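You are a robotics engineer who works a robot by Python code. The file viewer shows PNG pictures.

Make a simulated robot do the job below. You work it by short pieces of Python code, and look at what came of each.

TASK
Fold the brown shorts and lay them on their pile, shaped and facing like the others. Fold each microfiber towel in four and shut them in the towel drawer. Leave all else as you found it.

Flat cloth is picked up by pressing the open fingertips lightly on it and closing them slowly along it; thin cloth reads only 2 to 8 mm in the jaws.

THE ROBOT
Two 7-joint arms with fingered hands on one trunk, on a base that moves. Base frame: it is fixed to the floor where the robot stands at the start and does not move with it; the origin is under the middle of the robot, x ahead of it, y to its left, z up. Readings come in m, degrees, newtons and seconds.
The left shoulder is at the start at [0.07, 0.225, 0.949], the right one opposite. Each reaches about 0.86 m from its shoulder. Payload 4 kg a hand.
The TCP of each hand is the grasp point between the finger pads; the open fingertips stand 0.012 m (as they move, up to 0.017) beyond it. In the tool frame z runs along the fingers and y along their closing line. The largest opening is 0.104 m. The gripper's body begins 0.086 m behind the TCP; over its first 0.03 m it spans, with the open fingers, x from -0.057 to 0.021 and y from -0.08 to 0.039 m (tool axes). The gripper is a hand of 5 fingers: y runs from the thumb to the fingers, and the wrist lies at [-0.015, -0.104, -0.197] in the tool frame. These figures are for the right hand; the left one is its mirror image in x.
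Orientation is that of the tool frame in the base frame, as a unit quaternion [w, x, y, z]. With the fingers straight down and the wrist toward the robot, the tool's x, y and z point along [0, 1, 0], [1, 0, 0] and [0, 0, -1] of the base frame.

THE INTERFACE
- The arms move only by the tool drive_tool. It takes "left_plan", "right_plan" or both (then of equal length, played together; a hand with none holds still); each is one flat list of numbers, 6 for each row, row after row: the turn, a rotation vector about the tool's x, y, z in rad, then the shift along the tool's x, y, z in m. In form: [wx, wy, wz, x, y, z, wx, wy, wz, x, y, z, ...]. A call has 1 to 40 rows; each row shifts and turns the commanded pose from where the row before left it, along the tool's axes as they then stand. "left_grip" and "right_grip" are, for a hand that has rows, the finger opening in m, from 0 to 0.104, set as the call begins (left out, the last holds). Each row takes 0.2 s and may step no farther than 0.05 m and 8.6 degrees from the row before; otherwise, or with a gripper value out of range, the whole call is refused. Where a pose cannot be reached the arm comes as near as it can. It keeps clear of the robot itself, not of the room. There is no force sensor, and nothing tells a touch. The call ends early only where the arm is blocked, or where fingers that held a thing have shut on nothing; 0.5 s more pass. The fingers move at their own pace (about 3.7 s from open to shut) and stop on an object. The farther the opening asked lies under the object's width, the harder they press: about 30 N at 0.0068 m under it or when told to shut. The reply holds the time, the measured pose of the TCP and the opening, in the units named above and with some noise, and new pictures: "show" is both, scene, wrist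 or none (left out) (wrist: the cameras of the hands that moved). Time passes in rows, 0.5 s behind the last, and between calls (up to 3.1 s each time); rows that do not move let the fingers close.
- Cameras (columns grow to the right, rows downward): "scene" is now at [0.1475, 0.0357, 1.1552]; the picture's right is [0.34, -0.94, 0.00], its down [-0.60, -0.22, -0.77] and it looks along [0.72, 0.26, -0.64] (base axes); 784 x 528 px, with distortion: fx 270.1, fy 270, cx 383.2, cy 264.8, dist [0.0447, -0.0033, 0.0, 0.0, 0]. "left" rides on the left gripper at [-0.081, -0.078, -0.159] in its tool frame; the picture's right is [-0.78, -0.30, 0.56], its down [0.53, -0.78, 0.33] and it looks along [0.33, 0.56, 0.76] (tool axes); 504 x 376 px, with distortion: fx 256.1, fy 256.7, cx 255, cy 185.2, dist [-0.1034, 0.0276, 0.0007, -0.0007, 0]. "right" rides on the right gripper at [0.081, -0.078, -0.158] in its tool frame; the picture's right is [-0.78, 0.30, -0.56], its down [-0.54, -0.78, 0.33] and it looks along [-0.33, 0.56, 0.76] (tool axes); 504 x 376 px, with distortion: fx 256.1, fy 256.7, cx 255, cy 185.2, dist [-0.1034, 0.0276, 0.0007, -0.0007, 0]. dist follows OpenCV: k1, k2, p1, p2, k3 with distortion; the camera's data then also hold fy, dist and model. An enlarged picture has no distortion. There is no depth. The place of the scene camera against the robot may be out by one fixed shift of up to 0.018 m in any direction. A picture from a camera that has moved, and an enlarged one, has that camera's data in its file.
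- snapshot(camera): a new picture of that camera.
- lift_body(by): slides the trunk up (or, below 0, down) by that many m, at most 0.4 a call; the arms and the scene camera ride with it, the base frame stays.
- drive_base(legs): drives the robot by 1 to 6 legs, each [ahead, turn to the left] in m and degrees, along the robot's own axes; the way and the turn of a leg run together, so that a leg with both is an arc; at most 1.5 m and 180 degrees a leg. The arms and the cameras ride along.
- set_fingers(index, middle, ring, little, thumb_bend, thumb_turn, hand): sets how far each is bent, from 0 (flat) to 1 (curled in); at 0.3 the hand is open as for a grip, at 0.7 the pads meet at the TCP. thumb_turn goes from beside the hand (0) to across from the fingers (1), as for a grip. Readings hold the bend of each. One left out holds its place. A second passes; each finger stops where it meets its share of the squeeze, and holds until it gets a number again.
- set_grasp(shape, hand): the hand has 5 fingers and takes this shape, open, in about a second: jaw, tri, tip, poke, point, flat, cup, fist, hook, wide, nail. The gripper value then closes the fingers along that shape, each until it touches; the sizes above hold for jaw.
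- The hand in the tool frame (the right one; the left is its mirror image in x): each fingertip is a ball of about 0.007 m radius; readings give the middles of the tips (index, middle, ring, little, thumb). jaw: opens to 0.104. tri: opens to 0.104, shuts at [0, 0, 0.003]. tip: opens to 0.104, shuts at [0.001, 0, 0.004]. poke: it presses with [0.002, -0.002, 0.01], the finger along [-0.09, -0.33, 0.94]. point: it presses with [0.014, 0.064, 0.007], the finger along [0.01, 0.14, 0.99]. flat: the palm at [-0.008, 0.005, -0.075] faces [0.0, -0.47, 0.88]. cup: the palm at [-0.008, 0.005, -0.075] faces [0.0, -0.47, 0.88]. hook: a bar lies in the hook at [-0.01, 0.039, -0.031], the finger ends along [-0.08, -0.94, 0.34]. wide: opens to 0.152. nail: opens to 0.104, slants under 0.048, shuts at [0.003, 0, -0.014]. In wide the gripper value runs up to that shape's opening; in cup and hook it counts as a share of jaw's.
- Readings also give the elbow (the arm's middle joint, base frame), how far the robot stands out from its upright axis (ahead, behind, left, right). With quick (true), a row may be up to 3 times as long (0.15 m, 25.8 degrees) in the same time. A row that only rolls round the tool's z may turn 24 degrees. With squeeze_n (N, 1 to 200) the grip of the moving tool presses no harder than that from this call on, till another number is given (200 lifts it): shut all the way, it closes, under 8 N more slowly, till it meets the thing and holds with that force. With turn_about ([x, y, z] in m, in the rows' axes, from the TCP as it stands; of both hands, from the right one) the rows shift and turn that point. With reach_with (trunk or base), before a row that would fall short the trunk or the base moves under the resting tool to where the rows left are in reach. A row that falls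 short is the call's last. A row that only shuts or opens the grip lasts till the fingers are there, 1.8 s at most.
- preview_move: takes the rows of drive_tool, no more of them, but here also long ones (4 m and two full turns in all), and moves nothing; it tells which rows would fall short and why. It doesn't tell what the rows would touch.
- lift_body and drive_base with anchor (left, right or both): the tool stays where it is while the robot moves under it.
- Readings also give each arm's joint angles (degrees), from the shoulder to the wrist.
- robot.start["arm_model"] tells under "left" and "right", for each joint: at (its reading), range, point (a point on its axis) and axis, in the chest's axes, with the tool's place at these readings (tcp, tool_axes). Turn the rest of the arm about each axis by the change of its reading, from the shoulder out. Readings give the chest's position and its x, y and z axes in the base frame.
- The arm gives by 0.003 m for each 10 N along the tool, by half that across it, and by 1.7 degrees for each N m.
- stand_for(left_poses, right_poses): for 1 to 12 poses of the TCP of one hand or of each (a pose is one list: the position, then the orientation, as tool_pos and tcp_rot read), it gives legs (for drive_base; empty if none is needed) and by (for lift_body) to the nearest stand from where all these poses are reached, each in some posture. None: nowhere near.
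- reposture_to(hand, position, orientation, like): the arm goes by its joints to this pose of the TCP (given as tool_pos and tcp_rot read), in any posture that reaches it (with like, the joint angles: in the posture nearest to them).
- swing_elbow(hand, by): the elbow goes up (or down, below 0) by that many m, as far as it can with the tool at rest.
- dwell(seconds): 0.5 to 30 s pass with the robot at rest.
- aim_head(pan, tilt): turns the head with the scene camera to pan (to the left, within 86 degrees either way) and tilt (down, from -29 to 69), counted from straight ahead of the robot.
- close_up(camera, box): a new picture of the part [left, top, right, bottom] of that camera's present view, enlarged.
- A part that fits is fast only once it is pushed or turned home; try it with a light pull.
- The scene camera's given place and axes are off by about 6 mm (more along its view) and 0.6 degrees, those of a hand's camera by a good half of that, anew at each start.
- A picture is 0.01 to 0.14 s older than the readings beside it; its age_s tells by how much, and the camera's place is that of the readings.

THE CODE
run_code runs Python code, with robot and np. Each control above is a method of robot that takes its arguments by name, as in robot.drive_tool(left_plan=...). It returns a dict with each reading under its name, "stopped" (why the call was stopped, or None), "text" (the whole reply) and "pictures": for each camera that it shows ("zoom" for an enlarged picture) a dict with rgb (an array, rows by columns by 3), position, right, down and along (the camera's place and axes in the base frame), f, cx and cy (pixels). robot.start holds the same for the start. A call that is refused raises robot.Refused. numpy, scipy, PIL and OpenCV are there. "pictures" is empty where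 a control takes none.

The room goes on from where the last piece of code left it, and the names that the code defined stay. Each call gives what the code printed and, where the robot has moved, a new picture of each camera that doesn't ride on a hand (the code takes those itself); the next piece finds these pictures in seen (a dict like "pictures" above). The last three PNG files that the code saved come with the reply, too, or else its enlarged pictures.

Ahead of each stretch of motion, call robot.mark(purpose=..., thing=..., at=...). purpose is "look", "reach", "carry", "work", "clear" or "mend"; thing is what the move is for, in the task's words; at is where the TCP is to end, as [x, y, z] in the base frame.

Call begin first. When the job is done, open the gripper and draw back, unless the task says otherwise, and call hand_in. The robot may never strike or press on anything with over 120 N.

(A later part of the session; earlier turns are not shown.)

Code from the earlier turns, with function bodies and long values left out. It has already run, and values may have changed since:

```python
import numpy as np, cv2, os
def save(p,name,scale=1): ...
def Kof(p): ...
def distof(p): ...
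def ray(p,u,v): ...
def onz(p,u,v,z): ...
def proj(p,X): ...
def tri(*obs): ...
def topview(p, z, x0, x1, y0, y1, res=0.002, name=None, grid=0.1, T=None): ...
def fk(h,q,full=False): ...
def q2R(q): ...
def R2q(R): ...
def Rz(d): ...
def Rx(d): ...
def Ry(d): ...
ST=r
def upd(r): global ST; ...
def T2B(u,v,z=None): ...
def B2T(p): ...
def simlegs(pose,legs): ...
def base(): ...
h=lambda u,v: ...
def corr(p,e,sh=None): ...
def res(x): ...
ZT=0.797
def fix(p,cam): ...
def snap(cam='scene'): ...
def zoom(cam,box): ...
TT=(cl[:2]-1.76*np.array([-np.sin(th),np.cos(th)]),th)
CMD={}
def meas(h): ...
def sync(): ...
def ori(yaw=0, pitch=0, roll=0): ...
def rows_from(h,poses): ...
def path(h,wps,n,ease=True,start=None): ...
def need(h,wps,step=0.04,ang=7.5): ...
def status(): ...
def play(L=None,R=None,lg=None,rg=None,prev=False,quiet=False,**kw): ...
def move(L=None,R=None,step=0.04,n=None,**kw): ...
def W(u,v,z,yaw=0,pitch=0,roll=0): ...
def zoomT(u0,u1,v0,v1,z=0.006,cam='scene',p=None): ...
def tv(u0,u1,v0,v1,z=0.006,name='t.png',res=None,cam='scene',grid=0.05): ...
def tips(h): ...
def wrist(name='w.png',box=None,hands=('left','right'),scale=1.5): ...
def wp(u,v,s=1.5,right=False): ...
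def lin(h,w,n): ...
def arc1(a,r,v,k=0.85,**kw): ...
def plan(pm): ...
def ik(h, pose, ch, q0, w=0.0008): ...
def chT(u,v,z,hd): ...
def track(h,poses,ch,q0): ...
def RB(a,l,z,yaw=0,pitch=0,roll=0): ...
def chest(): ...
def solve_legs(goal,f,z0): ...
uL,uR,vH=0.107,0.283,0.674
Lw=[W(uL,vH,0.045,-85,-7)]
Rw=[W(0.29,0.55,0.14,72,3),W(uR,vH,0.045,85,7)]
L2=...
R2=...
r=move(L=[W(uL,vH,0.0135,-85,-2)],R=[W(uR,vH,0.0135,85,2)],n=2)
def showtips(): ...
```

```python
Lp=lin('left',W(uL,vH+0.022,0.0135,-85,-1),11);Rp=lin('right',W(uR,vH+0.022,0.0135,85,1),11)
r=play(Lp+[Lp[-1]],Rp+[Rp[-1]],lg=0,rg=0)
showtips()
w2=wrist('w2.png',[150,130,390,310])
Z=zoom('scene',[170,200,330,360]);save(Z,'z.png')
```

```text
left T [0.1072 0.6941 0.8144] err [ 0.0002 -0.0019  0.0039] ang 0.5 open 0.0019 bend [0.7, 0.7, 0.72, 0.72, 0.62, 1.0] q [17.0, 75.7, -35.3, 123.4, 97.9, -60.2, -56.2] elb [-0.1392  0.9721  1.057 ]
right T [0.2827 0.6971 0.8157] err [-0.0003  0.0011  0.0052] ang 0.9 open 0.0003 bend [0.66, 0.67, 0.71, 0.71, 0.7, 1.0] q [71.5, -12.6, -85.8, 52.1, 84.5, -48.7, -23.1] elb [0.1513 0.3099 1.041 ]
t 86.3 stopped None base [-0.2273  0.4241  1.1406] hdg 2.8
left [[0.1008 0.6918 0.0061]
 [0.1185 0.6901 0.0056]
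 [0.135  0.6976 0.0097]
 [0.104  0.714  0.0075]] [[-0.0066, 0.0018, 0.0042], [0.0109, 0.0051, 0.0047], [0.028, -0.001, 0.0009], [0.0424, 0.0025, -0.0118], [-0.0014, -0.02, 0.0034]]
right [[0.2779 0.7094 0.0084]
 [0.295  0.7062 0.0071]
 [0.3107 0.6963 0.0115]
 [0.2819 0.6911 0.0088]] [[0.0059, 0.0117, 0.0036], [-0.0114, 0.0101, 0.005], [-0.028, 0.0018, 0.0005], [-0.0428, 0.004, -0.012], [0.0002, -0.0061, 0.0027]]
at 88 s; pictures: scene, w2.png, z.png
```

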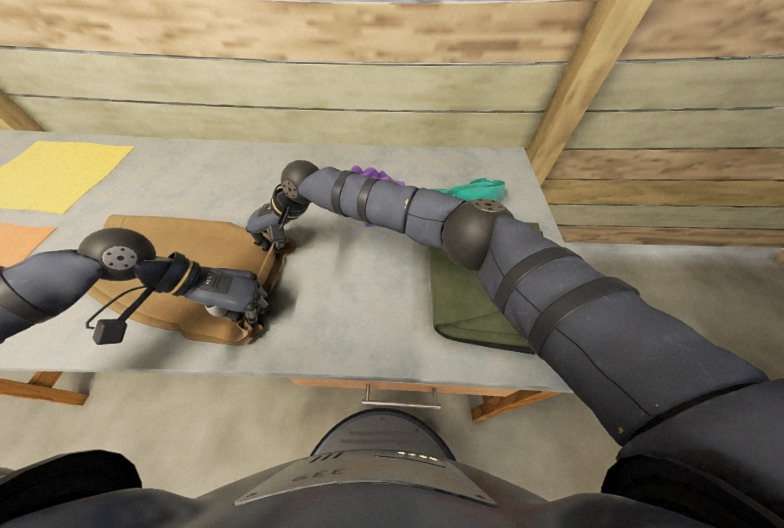

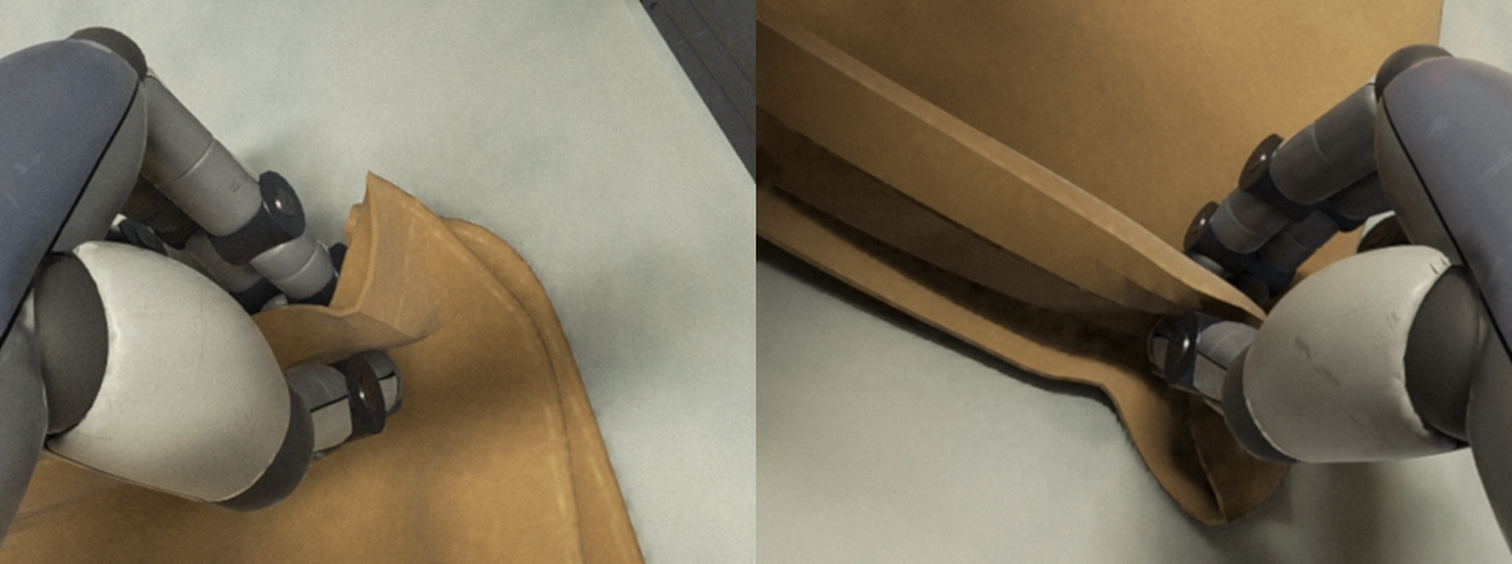

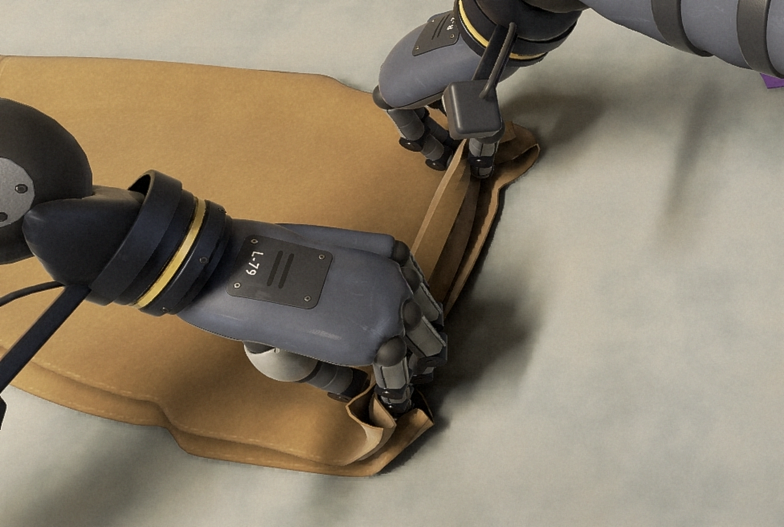

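```python
robot.mark(purpose='carry',thing='brown shorts onto their pile',at=[float(a) for a in T2B(uR+.012,0.206,ZT+0.045)])
r=move(L=[W(uL,vH+0.012,0.065,-85,-1)],R=[W(uR,vH+0.012,0.065,85,1)],step=0.015)
showtips()
w2=wrist('w2.png',[120,100,420,330])
Z=zoom('scene',[170,200,330,360]);save(Z,'z.png')
```

```text
left T [0.1077 0.6861 0.8622] err [0.0007 0.0001 0.0002] ang 0.2 open 0.0 bend [0.7, 0.71, 0.72, 0.72, 0.66, 1.0] q [21.7, 77.0, -32.0, 127.3, 101.4, -64.9, -50.6] elb [-0.1348  0.9745  1.068 ]
right T [0.2834 0.6871 0.862 ] err [ 0.0004  0.0011 -0.    ] ang 0.3 open 0.0 bend [0.66, 0.68, 0.71, 0.71, 0.71, 1.0] q [75.6, -9.6, -83.3, 58.3, 84.5, -53.5, -18.8] elb [0.163 0.293 1.063]
t 89.2 stopped None base [-0.2258  0.4256  1.1405] hdg 2.8
left [[0.1006 0.6822 0.0544]
 [0.1191 0.6868 0.0546]
 [0.1355 0.6895 0.0574]
 [0.1054 0.7001 0.0556]] [[-0.0074, 0.0033, 0.0037], [0.0114, 0.0003, 0.0036], [0.028, -0.001, 0.0009], [0.0424, 0.0025, -0.0118], [-0.0011, -0.0141, 0.0029]]
right [[0.2814 0.6996 0.0546]
 [0.2955 0.6961 0.0542]
 [0.3121 0.689  0.0572]
 [0.2829 0.6828 0.0561]] [[0.0031, 0.0122, 0.0036], [-0.0113, 0.01, 0.004], [-0.0284, 0.0045, 0.001], [-0.041, 0.0045, -0.0118], [0.0001, -0.0044, 0.0018]]
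at 89 s; pictures: scene, w2.png, z.png
```

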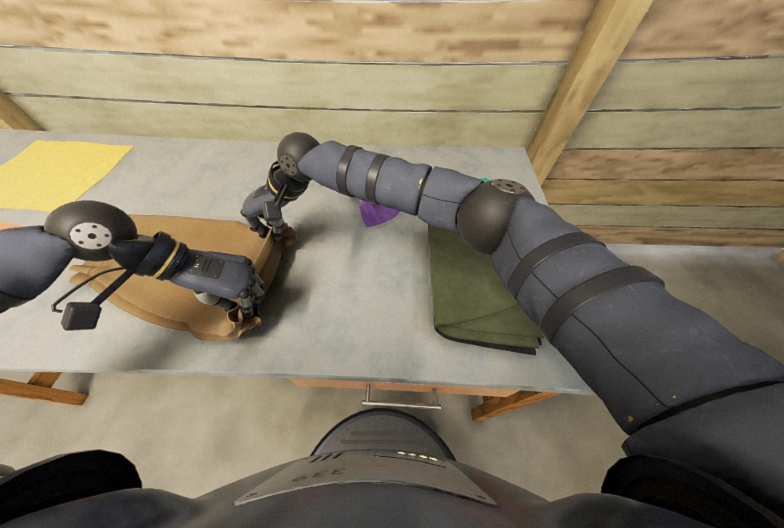

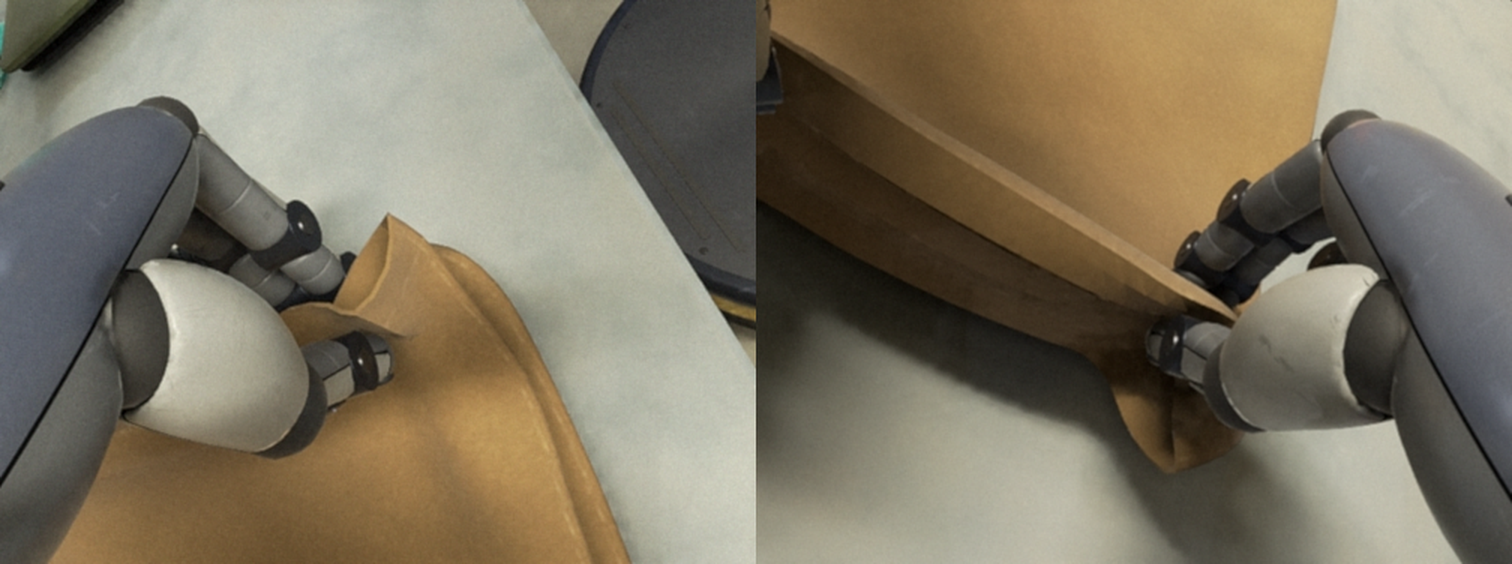

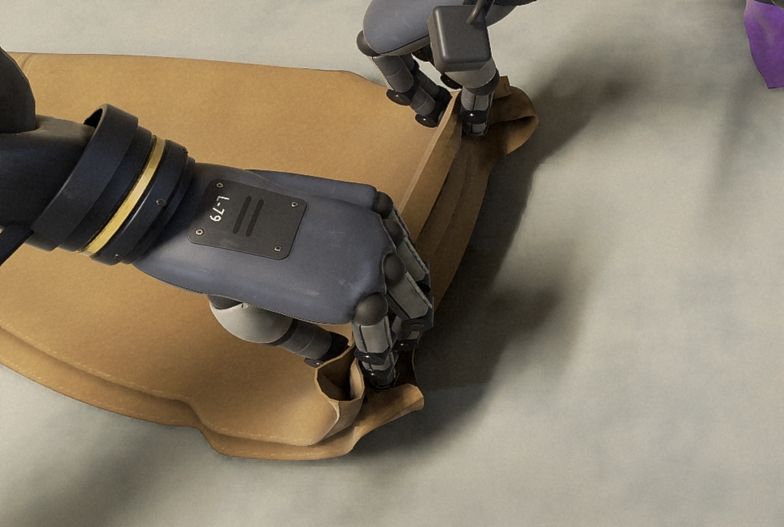

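```python
def both(dl,z,v,pl=1): return W(uL+dl,v,z,-85,-pl),W(uR+dl,v,z,85,pl)
ws=[both(0,0.08,0.62),both(0.002,0.09,0.40),both(0.012,0.08,0.27),both(0.016,0.054,0.203)]
Lw=[w[0] for w in ws];Rw=[w[1] for w in ws]
r=move(L=Lw,R=Rw,step=0.032,prev=True)
if 'every row is in reach' in r['text']:
    r=move(L=Lw,R=Rw,step=0.032)
    w2=wrist('w2.png')
    Z=tv(-0.05,0.6,0.0,0.8,z=0.02)
```

```text
every row is in reach
left fingertips at the last pose, as now bent (base frame): [[0.746, 0.169, 0.848], [0.764, 0.176, 0.848], [0.779, 0.18, 0.851], [0.795, 0.181, 0.864], [0.747, 0.187, 0.849]]
right fingertips at the last pose, as now bent (base frame): [[0.922, 0.211, 0.847], [0.936, 0.209, 0.847], [0.954, 0.204, 0.85], [0.968, 0.206, 0.863], [0.926, 0.195, 0.849]]
left T [0.1235 0.2031 0.8521] err [0.0005 0.0001 0.0011] ang 0.3 open 0.0 bend [0.7, 0.71, 0.72, 0.72, 0.66, 1.0] q [62.4, -6.6, -81.2, 94.0, 57.7, -67.2, 8.2] elb [0.1258 0.6096 0.992 ]
right T [0.2985 0.2034 0.8513] err [-0.0005  0.0004  0.0003] ang 0.3 open 0.0 bend [0.66, 0.68, 0.71, 0.71, 0.71, 1.0] q [65.5, 59.7, -72.8, 92.5, 110.0, -63.9, -59.4] elb [ 0.037  -0.0626  1.07  ]
t 94.5 stopped None base [-0.2261  0.425   1.1403] hdg 2.8
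at 95 s; pictures: scene, w2.png, t.png
```

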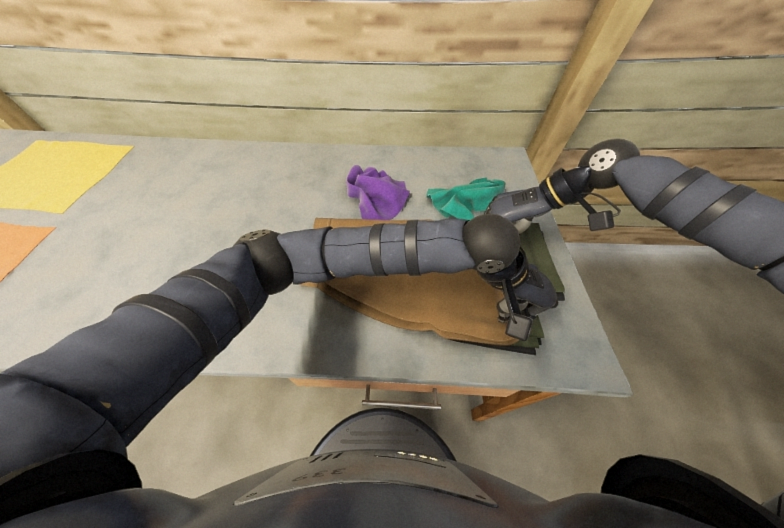

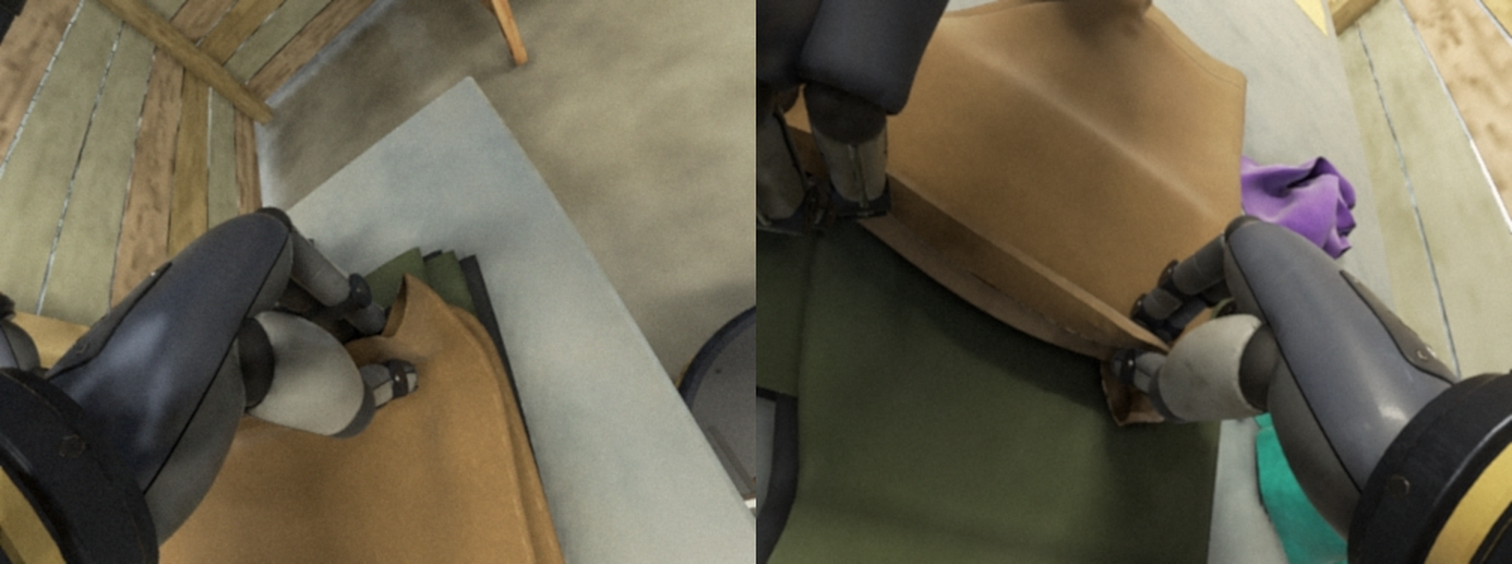

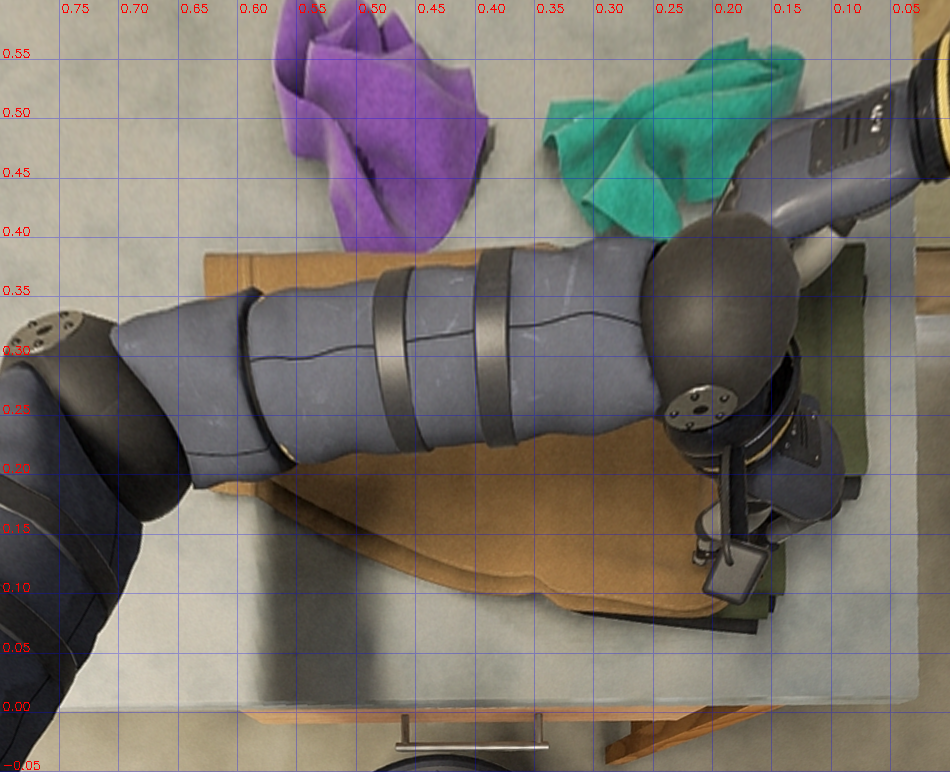

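```python
robot.mark(purpose='clear',thing='hems of the brown shorts, brushing them flat',at=[float(a) for a in T2B(uR+.016,0.115,ZT+0.055)])
Lp=lin('left',W(uL+.016,0.200,0.046,-85,0),3);Rp=lin('right',W(uR+.016,0.200,0.052,85,0),3)
Lp+=path('left',[W(uL+.016,0.112,0.044,-85,2)],9,ease=False,start=Lp[-1])
Rp+=path('right',[W(uR+.016,0.112,0.053,85,-2)],9,ease=False,start=Rp[-1])
Lp+=path('left',[W(uL+.016,0.105,0.08,-85,2),W(0.14,0.2,0.13,-85,2),W(0.17,0.55,0.14,-85,0)],16,start=Lp[-1])
Rp+=path('right',[W(uR+.016,0.105,0.09,85,-2),W(0.31,0.2,0.14,85,-2),W(0.335,0.40,0.15,85,0)],16,start=Rp[-1])
r=play(Lp,Rp,prev=True)
if 'every row is in reach' in r['text']:
    r=play(Lp,Rp,lg=0.06,rg=0.06)
    w2=wrist('w2.png')
    Z=tv(-0.05,0.6,0.0,0.8,z=0.02)
```

```text
left hand would fall short: row 13 (row 13: the arm would meet the robot's body; short by 0.009 m and 0.0 degrees; another posture of the arm reaches the last pose; with reach_with the robot looks for a place from which the rows are in reach)
left fingertips at the last pose, as now bent (base frame): [[0.743, 0.52, 0.933], [0.76, 0.527, 0.933], [0.776, 0.53, 0.936], [0.791, 0.532, 0.949], [0.744, 0.537, 0.934]]
right fingertips at the last pose, as now bent (base frame): [[0.93, 0.411, 0.943], [0.944, 0.41, 0.943], [0.962, 0.405, 0.946], [0.976, 0.406, 0.959], [0.934, 0.395, 0.945]]
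at 95 s; pictures: scene
```

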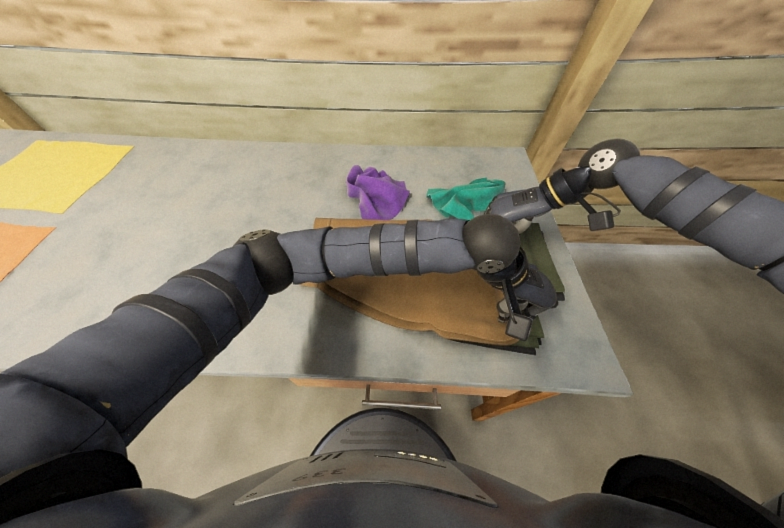

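```python
Lp=lin('left',W(uL+.016,0.200,0.046,-85,0),3);Rp=lin('right',W(uR+.016,0.200,0.052,85,0),3)
Lp+=path('left',[W(uL+.016,0.120,0.044,-88,2)],9,ease=False,start=Lp[-1])
Rp+=path('right',[W(uR+.016,0.115,0.053,85,-2)],9,ease=False,start=Rp[-1])
Lp+=path('left',[W(uL+.016,0.122,0.08,-88,2),W(0.14,0.22,0.13,-86,2),W(0.17,0.58,0.14,-85,0)],17,start=Lp[-1])
Rp+=path('right',[W(uR+.016,0.112,0.09,85,-2),W(0.31,0.2,0.14,85,-2),W(0.335,0.45,0.15,85,0)],17,start=Rp[-1])
r=play(Lp,Rp,prev=True)
if 'every row is in reach' in r['text']:
    r=play(Lp,Rp,lg=0.06,rg=0.06)
    w2=wrist('w2.png')
    Z=tv(-0.05,0.6,0.0,0.8,z=0.02)
```

```text
every row is in reach
left fingertips at the last pose, as now bent (base frame): [[0.739, 0.549, 0.933], [0.757, 0.556, 0.933], [0.773, 0.56, 0.936], [0.788, 0.561, 0.949], [0.74, 0.567, 0.934]]
right fingertips at the last pose, as now bent (base frame): [[0.923, 0.46, 0.943], [0.937, 0.459, 0.943], [0.954, 0.454, 0.946], [0.968, 0.455, 0.959], [0.926, 0.444, 0.945]]
left T [0.1707 0.5801 0.9374] err [0.0007 0.0001 0.0004] ang 0.4 open 0.0577 bend [0.47, 0.47, 0.47, 0.47, 0.5, 1.0] q [77.8, 60.4, -76.8, 122.2, 104.4, -62.3, -30.7] elb [-0.0036  0.9384  1.107 ]
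right T [0.3343 0.4504 0.947 ] err [-0.0007  0.0004 -0.    ] ang 0.2 open 0.0595 bend [0.47, 0.47, 0.47, 0.47, 0.47, 1.0] q [81.7, 25.6, -76.7, 83.0, 98.5, -65.6, -28.8] elb [0.1635 0.0929 1.101 ]
t 101.1 stopped None base [-0.2258  0.4247  1.1401] hdg 2.8
at 101 s; pictures: scene, w2.png, t.png
```

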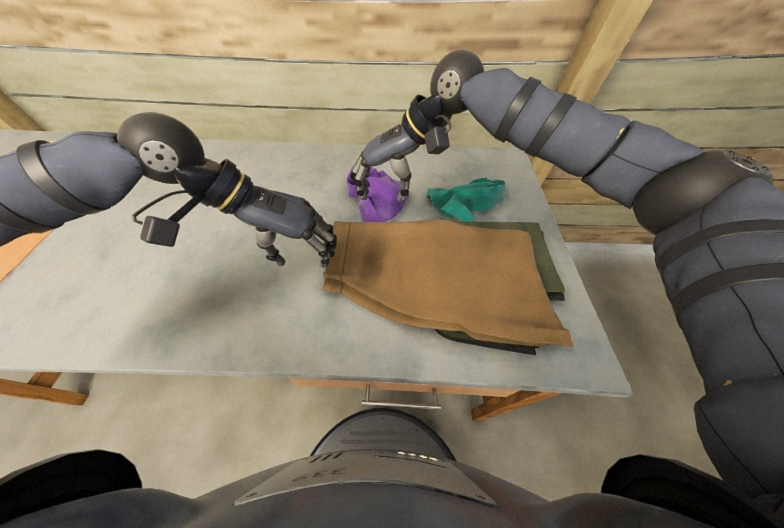

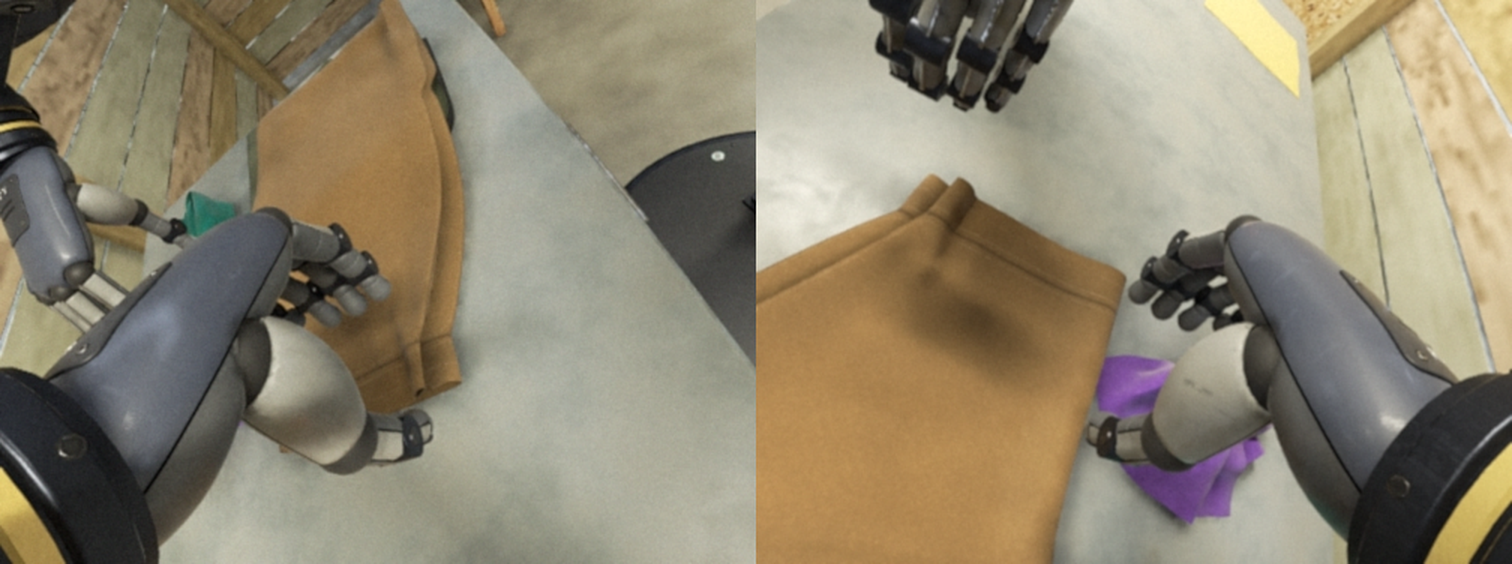

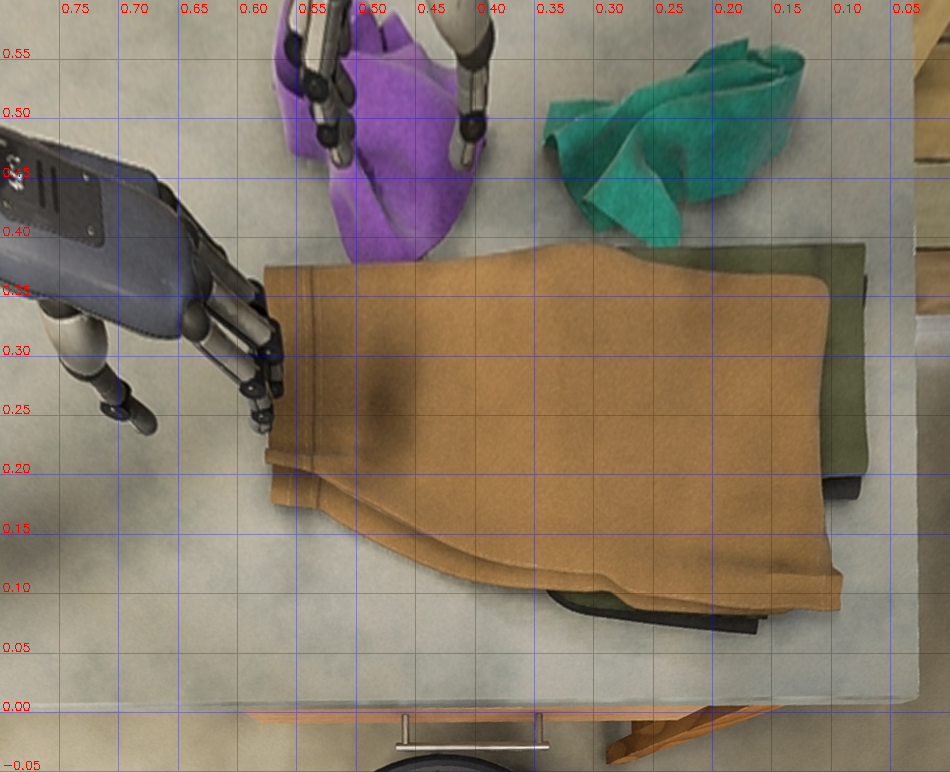

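```python
Za=zoom('scene',[470,210,600,365]);Zb=zoom('scene',[300,205,420,310])
save(Za,'a.png');save(Zb,'b.png')
topview(Za,ZT+0.036,0.02,0.42,0.02,0.32,0.0005,'c.png',T=TT,grid=0.05);
```

```text
at 101 s; pictures: a.png, b.png, c.png
```

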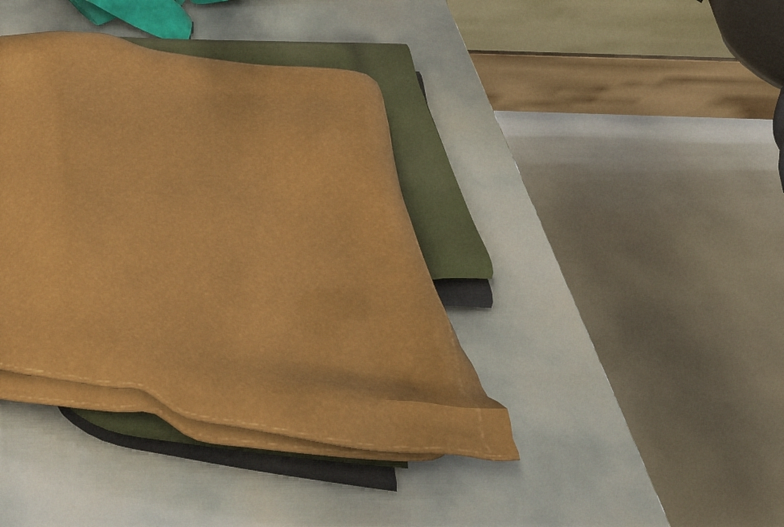

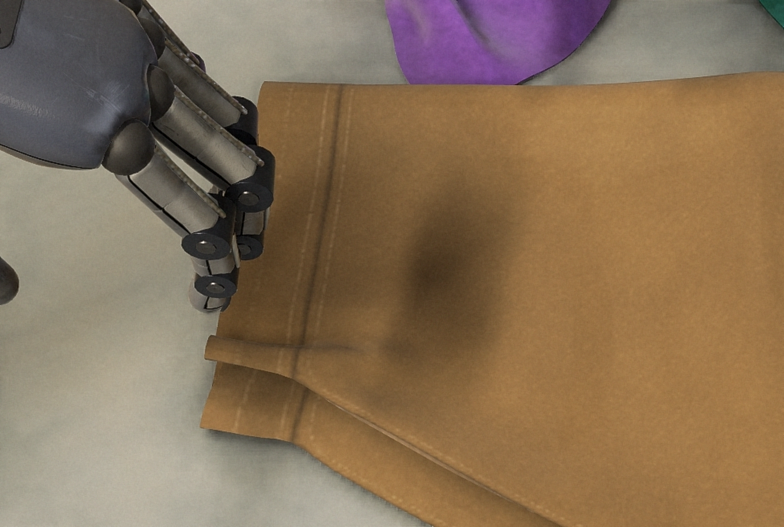

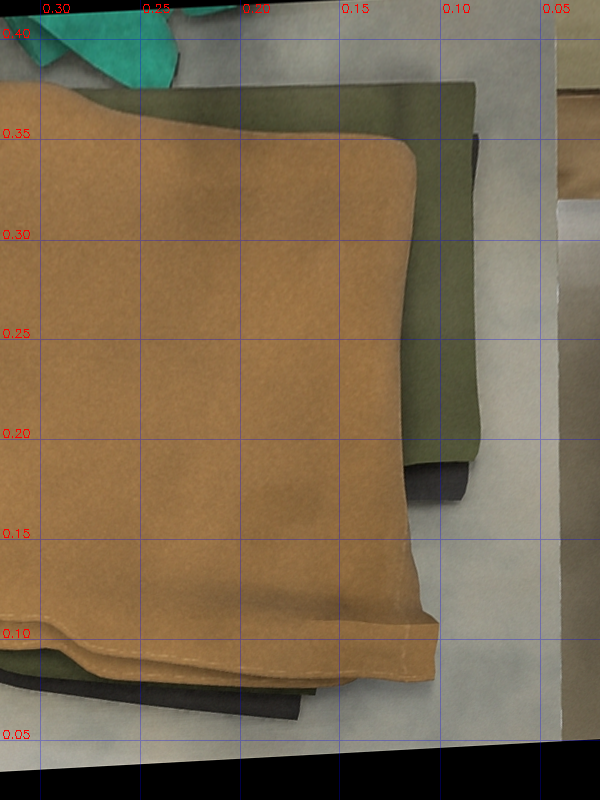

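```python
Zc1=zoom('left',[200,0,340,105]);save(Zc1,'a.png',2)
Zc2=zoom('scene',[505,305,590,362]);save(Zc2,'b.png')
Zc3=zoom('scene',[480,212,565,270]);save(Zc3,'c.png')
```

```text
at 101 s; pictures: a.png, b.png, c.png
```

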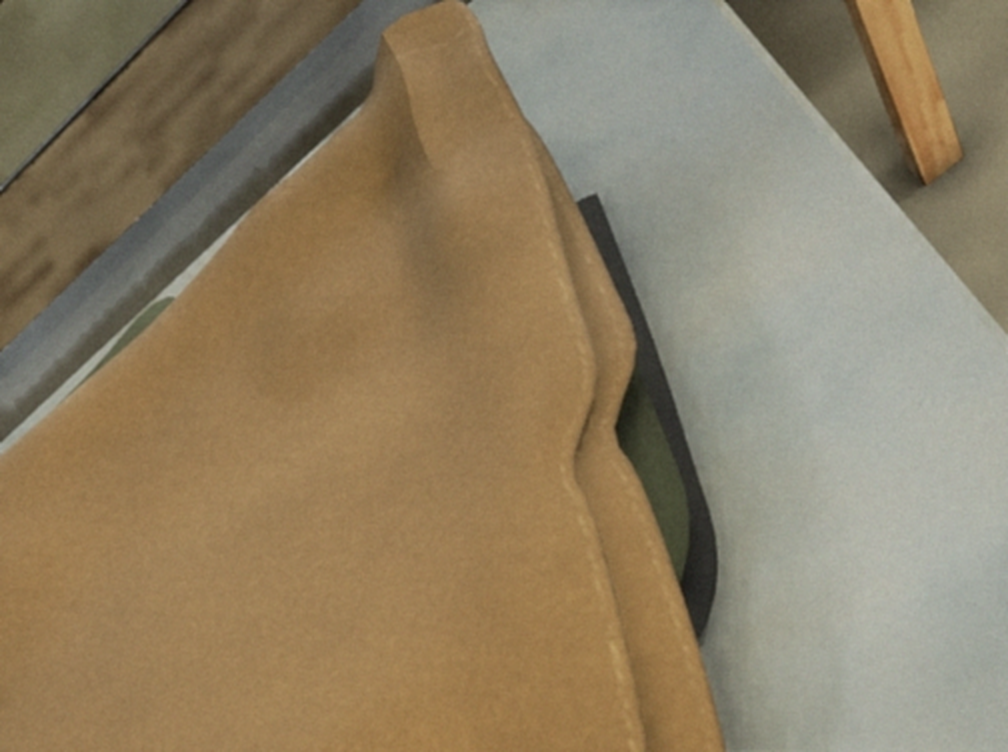

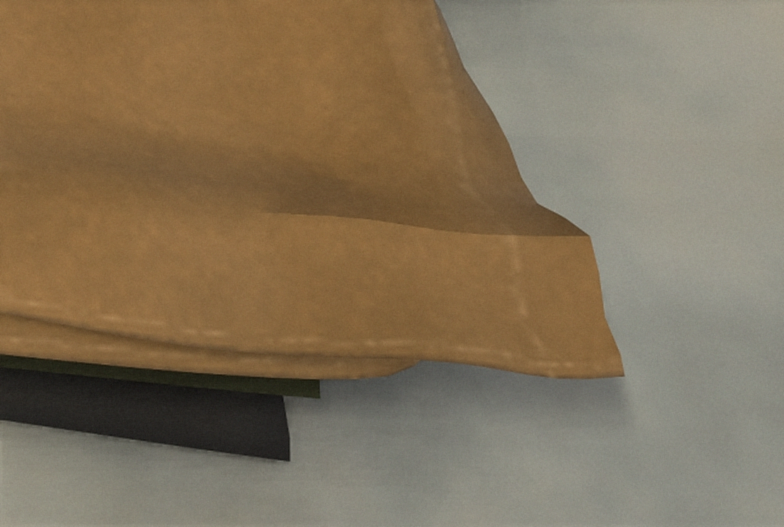

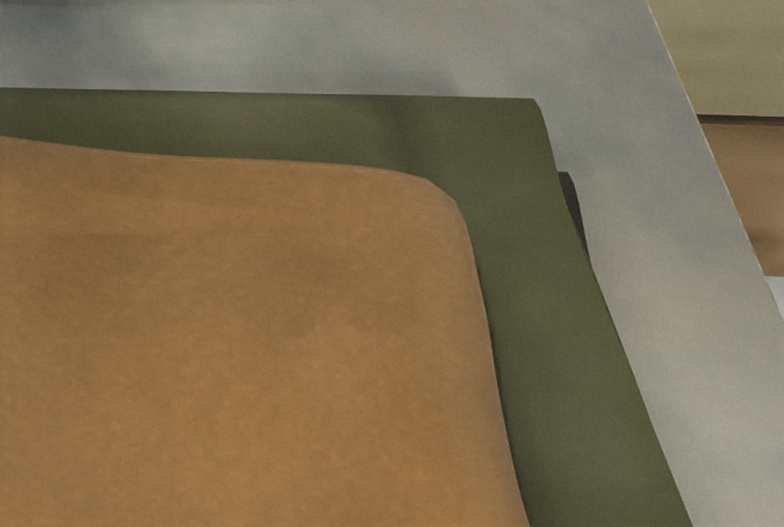

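```python
for n,uv,z in [('far top',(264,82),.02),('near top',(205,350),.022),('near low',(201,427),.012),('mid',(228,290),.015)]: print(n,B2T(onz(Zb,*uv,ZT+z)))
uL,uR=0.222,0.33;vW=0.553
def both(dl,z,v,pl=0,yl=-88,yr=88): return W(uL+dl,v,z,yl,pl),W(uR+dl,v,z,yr,-pl)
seq=[both(0,0.045,vW,2),both(0,0.0135,vW,2),both(0,0.0135,vW-0.02,1),both(0.005,0.03,vW+0.03),both(0.008,0.15,0.47),both(0.01,0.265,0.34),both(0.01,0.075,0.14,-10),both(0.01,0.078,0.06,0)]
Lp=[];Rp=[];sl,sr=CMD['left'],CMD['right']
for a,b in seq:
    Lp+=path('left',[a],4,False,sl);Rp+=path('right',[b],4,False,sr);sl,sr=a,b
r=play(Lp,Rp,prev=True)
```

```text
far top [0.3747 0.5762 0.817 ]
near top [0.2129 0.5758 0.819 ]
near low [0.1804 0.5734 0.809 ]
mid [0.2499 0.5735 0.812 ]
left hand would fall short: row 28, 29, 30, 31, 32 (row 28: the arm would meet the robot's body; short by 0.033 m and 1.0 degrees; no clear posture reaches the last pose from here; with reach_with the robot looks for a place from which the rows are in reach)
left fingertips at the last pose, as now bent (base frame): [[0.882, 0.01, 0.872], [0.898, 0.013, 0.872], [0.915, 0.015, 0.876], [0.93, 0.016, 0.888], [0.874, 0.085, 0.874]]
right fingertips at the last pose, as now bent (base frame): [[0.976, 0.099, 0.871], [0.993, 0.101, 0.871], [1.01, 0.103, 0.875], [1.025, 0.106, 0.887], [0.99, 0.025, 0.871]]
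at 101 s; pictures: scene
```

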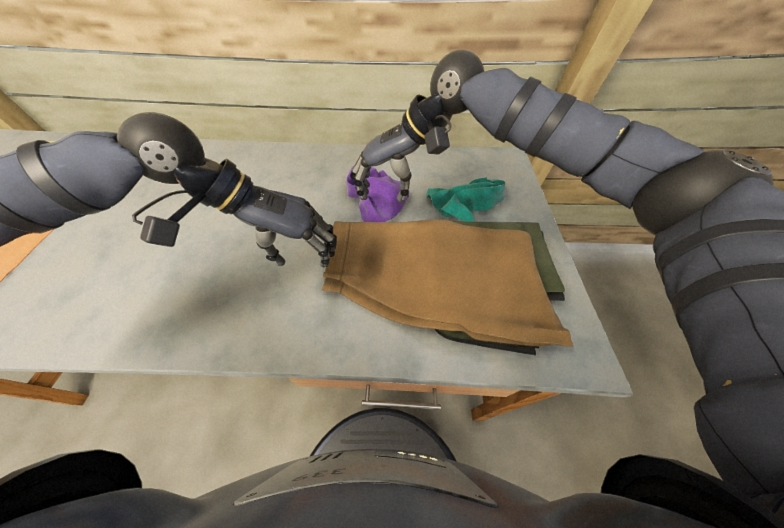

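```python
vW=0.5535
robot.mark(purpose='reach',thing='waistband of the brown shorts',at=[float(a) for a in T2B(uR,vW,ZT+0.015)])
a,b=both(0,0.05,vW,2);c,d=both(0,0.0135,vW,2)
n=max(need('left',[a]),need('right',[b]),6)
Lp=path('left',[a],n);Rp=path('right',[b],n)
Lp+=path('left',[c],4,start=a);Rp+=path('right',[d],4,start=b)
r=play(Lp,Rp,prev=True)
if 'every row is in reach' in r['text']:
    r=play(Lp,Rp,lg=0.052,rg=0.052);showtips()
    w2=wrist('w2.png',[120,100,420,330])
```

```text
every row is in reach
left fingertips at the last pose, as now bent (base frame): [[0.801, 0.497, 0.808], [0.818, 0.5, 0.808], [0.835, 0.502, 0.812], [0.849, 0.503, 0.824], [0.794, 0.572, 0.807]]
right fingertips at the last pose, as now bent (base frame): [[0.897, 0.586, 0.806], [0.914, 0.588, 0.806], [0.93, 0.59, 0.81], [0.945, 0.594, 0.822], [0.911, 0.512, 0.809]]
left T [0.2228 0.5537 0.814 ] err [0.0008 0.0002 0.0035] ang 0.3 open 0.0512 bend [0.51, 0.51, 0.5, 0.5, 0.5, 1.0] q [65.6, 49.1, -82.3, 104.7, 99.0, -53.0, -46.0] elb [0.0332 0.8998 1.048 ]
right T [0.3295 0.5547 0.8143] err [-0.0005  0.0012  0.0038] ang 0.1 open 0.0524 bend [0.5, 0.5, 0.5, 0.5, 0.5, 1.0] q [71.9, 6.9, -83.1, 64.4, 90.9, -56.0, -34.7] elb [0.1697 0.1991 1.04  ]
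t 103.6 stopped None base [-0.2269  0.4252  1.1408] hdg 2.8
left [[0.2173 0.5216 0.0068]
 [0.2351 0.5214 0.0084]
 [0.2503 0.5211 0.0114]
 [0.2218 0.5869 0.006 ]] [[-0.0065, 0.0318, 0.0044], [0.0113, 0.0326, 0.0029], [0.0265, 0.0335, 0.0], [0.0421, 0.0357, -0.0121], [0.0, -0.0334, 0.0027]]
right [[0.3243 0.5874 0.0047]
 [0.3426 0.5873 0.0054]
 [0.3584 0.5876 0.0094]
 [0.3296 0.5206 0.0085]] [[0.0064, 0.0327, 0.0045], [-0.0119, 0.0332, 0.0038], [-0.0277, 0.0339, -0.0002], [-0.0431, 0.0353, -0.0122], [-0.0012, -0.034, 0.003]]
at 104 s; pictures: scene, w2.png
```

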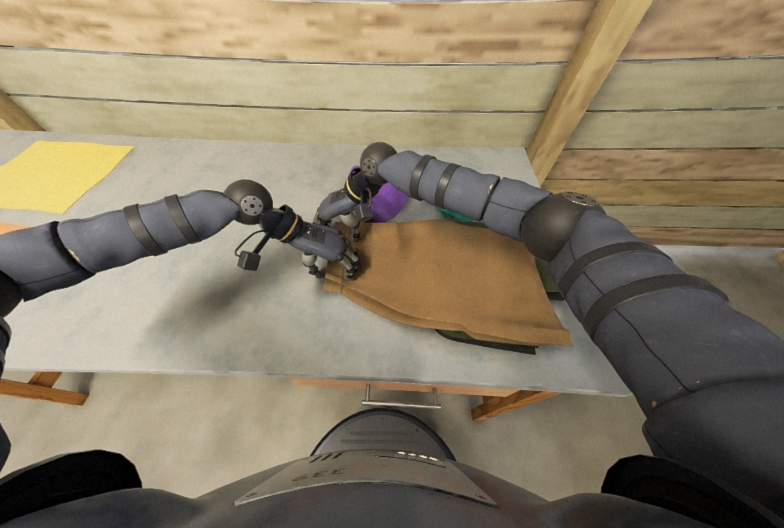

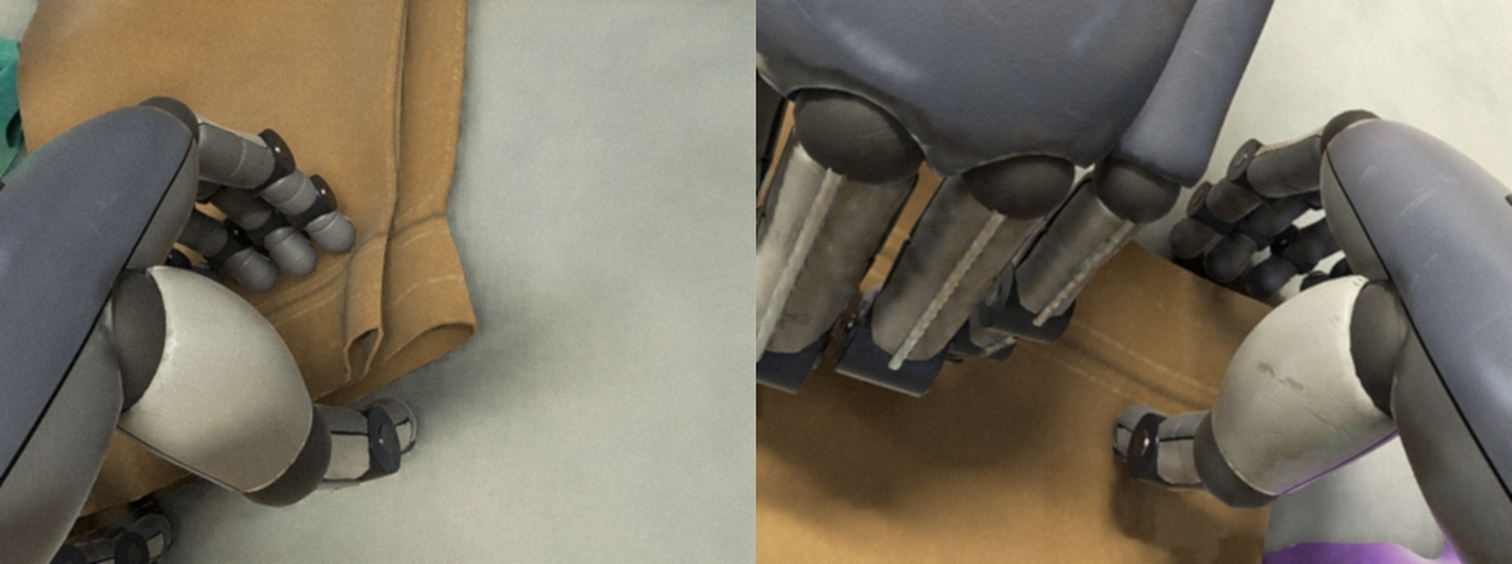

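```python
a,b=both(0,0.0135,vW-0.004,1)
Lp=lin('left',a,11);Rp=lin('right',b,11)
r=play(Lp,Rp,lg=0,rg=0);showtips()
w2=wrist('w1.png',[120,100,420,330])
robot.mark(purpose='work',thing='fold the waist of the brown shorts over the hems',at=[float(a) for a in T2B(uR+.01,0.14,ZT+0.075)])
a,b=both(0.003,0.04,vW+0.005,1);c,d=both(0.006,0.06,vW+0.028,1)
r=move(L=[a,c],R=[b,d],step=0.015);showtips()
w2=wrist('w2.png',[120,100,420,330])
Z=zoom('scene',[270,200,600,370]);save(Z,'z.png')
```

```text
left T [0.2233 0.5481 0.8153] err [ 0.0013 -0.0014  0.0048] ang 0.5 open 0.009 bend [0.6, 0.62, 0.71, 0.72, 0.7, 1.0] q [66.3, 48.1, -82.7, 104.8, 97.7, -53.5, -44.1] elb [0.0386 0.8949 1.048 ]
right T [0.328  0.5499 0.8153] err [-0.002   0.0004  0.0048] ang 0.3 open 0.0 bend [0.71, 0.72, 0.71, 0.72, 0.59, 1.0] q [71.6, 8.1, -82.9, 66.0, 90.8, -55.6, -34.6] elb [0.1686 0.1912 1.039 ]
t 106.3 stopped None base [-0.2273  0.4246  1.1406] hdg 2.8
left [[0.2179 0.5283 0.0077]
 [0.2354 0.5304 0.0075]
 [0.2515 0.5459 0.011 ]
 [0.2242 0.5527 0.0079]] [[-0.006, 0.0195, 0.004], [0.0115, 0.0179, 0.0043], [0.0281, 0.003, 0.0005], [0.0425, 0.0011, -0.0121], [0.001, -0.0047, 0.0033]]
right [[0.3224 0.5499 0.009 ]
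 [0.3381 0.5491 0.0074]
 [0.3565 0.5485 0.0113]
 [0.328  0.5306 0.0099]] [[0.0057, -0.0002, 0.0023], [-0.0101, -0.0004, 0.004], [-0.0285, -0.0004, 0.0001], [-0.0415, 0.0025, -0.0117], [-0.0006, -0.0193, 0.0018]]
left T [0.229  0.5816 0.8576] err [0.001  0.0001 0.0006] ang 0.3 open 0.0093 bend [0.61, 0.63, 0.68, 0.66, 0.7, 1.0] q [69.4, 52.5, -79.0, 105.6, 103.3, -59.7, -46.4] elb [0.0249 0.9121 1.068 ]
right T [0.3357 0.5819 0.8577] err [-0.0003  0.0004  0.0007] ang 0.2 open 0.0 bend [0.71, 0.71, 0.72, 0.72, 0.62, 1.0] q [76.1, 3.2, -82.0, 61.7, 93.1, -58.1, -33.3] elb [0.1758 0.2205 1.064 ]
t 108.6 stopped None base [-0.2257  0.4254  1.1409] hdg 2.8
left [[0.2229 0.5624 0.0497]
 [0.2396 0.5649 0.0512]
 [0.2562 0.5714 0.0545]
 [0.2291 0.5776 0.0535]] [[-0.0068, 0.0189, 0.0043], [0.01, 0.017, 0.0026], [0.0268, 0.0111, -0.0009], [0.0421, 0.0148, -0.0117], [-0.0001, 0.004, 0.0002]]
right [[0.3296 0.583  0.0509]
 [0.3457 0.5828 0.0485]
 [0.3641 0.5805 0.0536]
 [0.3355 0.5643 0.0521]] [[0.0061, 0.0009, 0.0028], [-0.01, 0.0013, 0.0052], [-0.0285, -0.0004, 0.0001], [-0.0415, 0.0025, -0.0117], [-0.0004, -0.0175, 0.0018]]
at 109 s; pictures: scene, w1.png, w2.png, z.png
```

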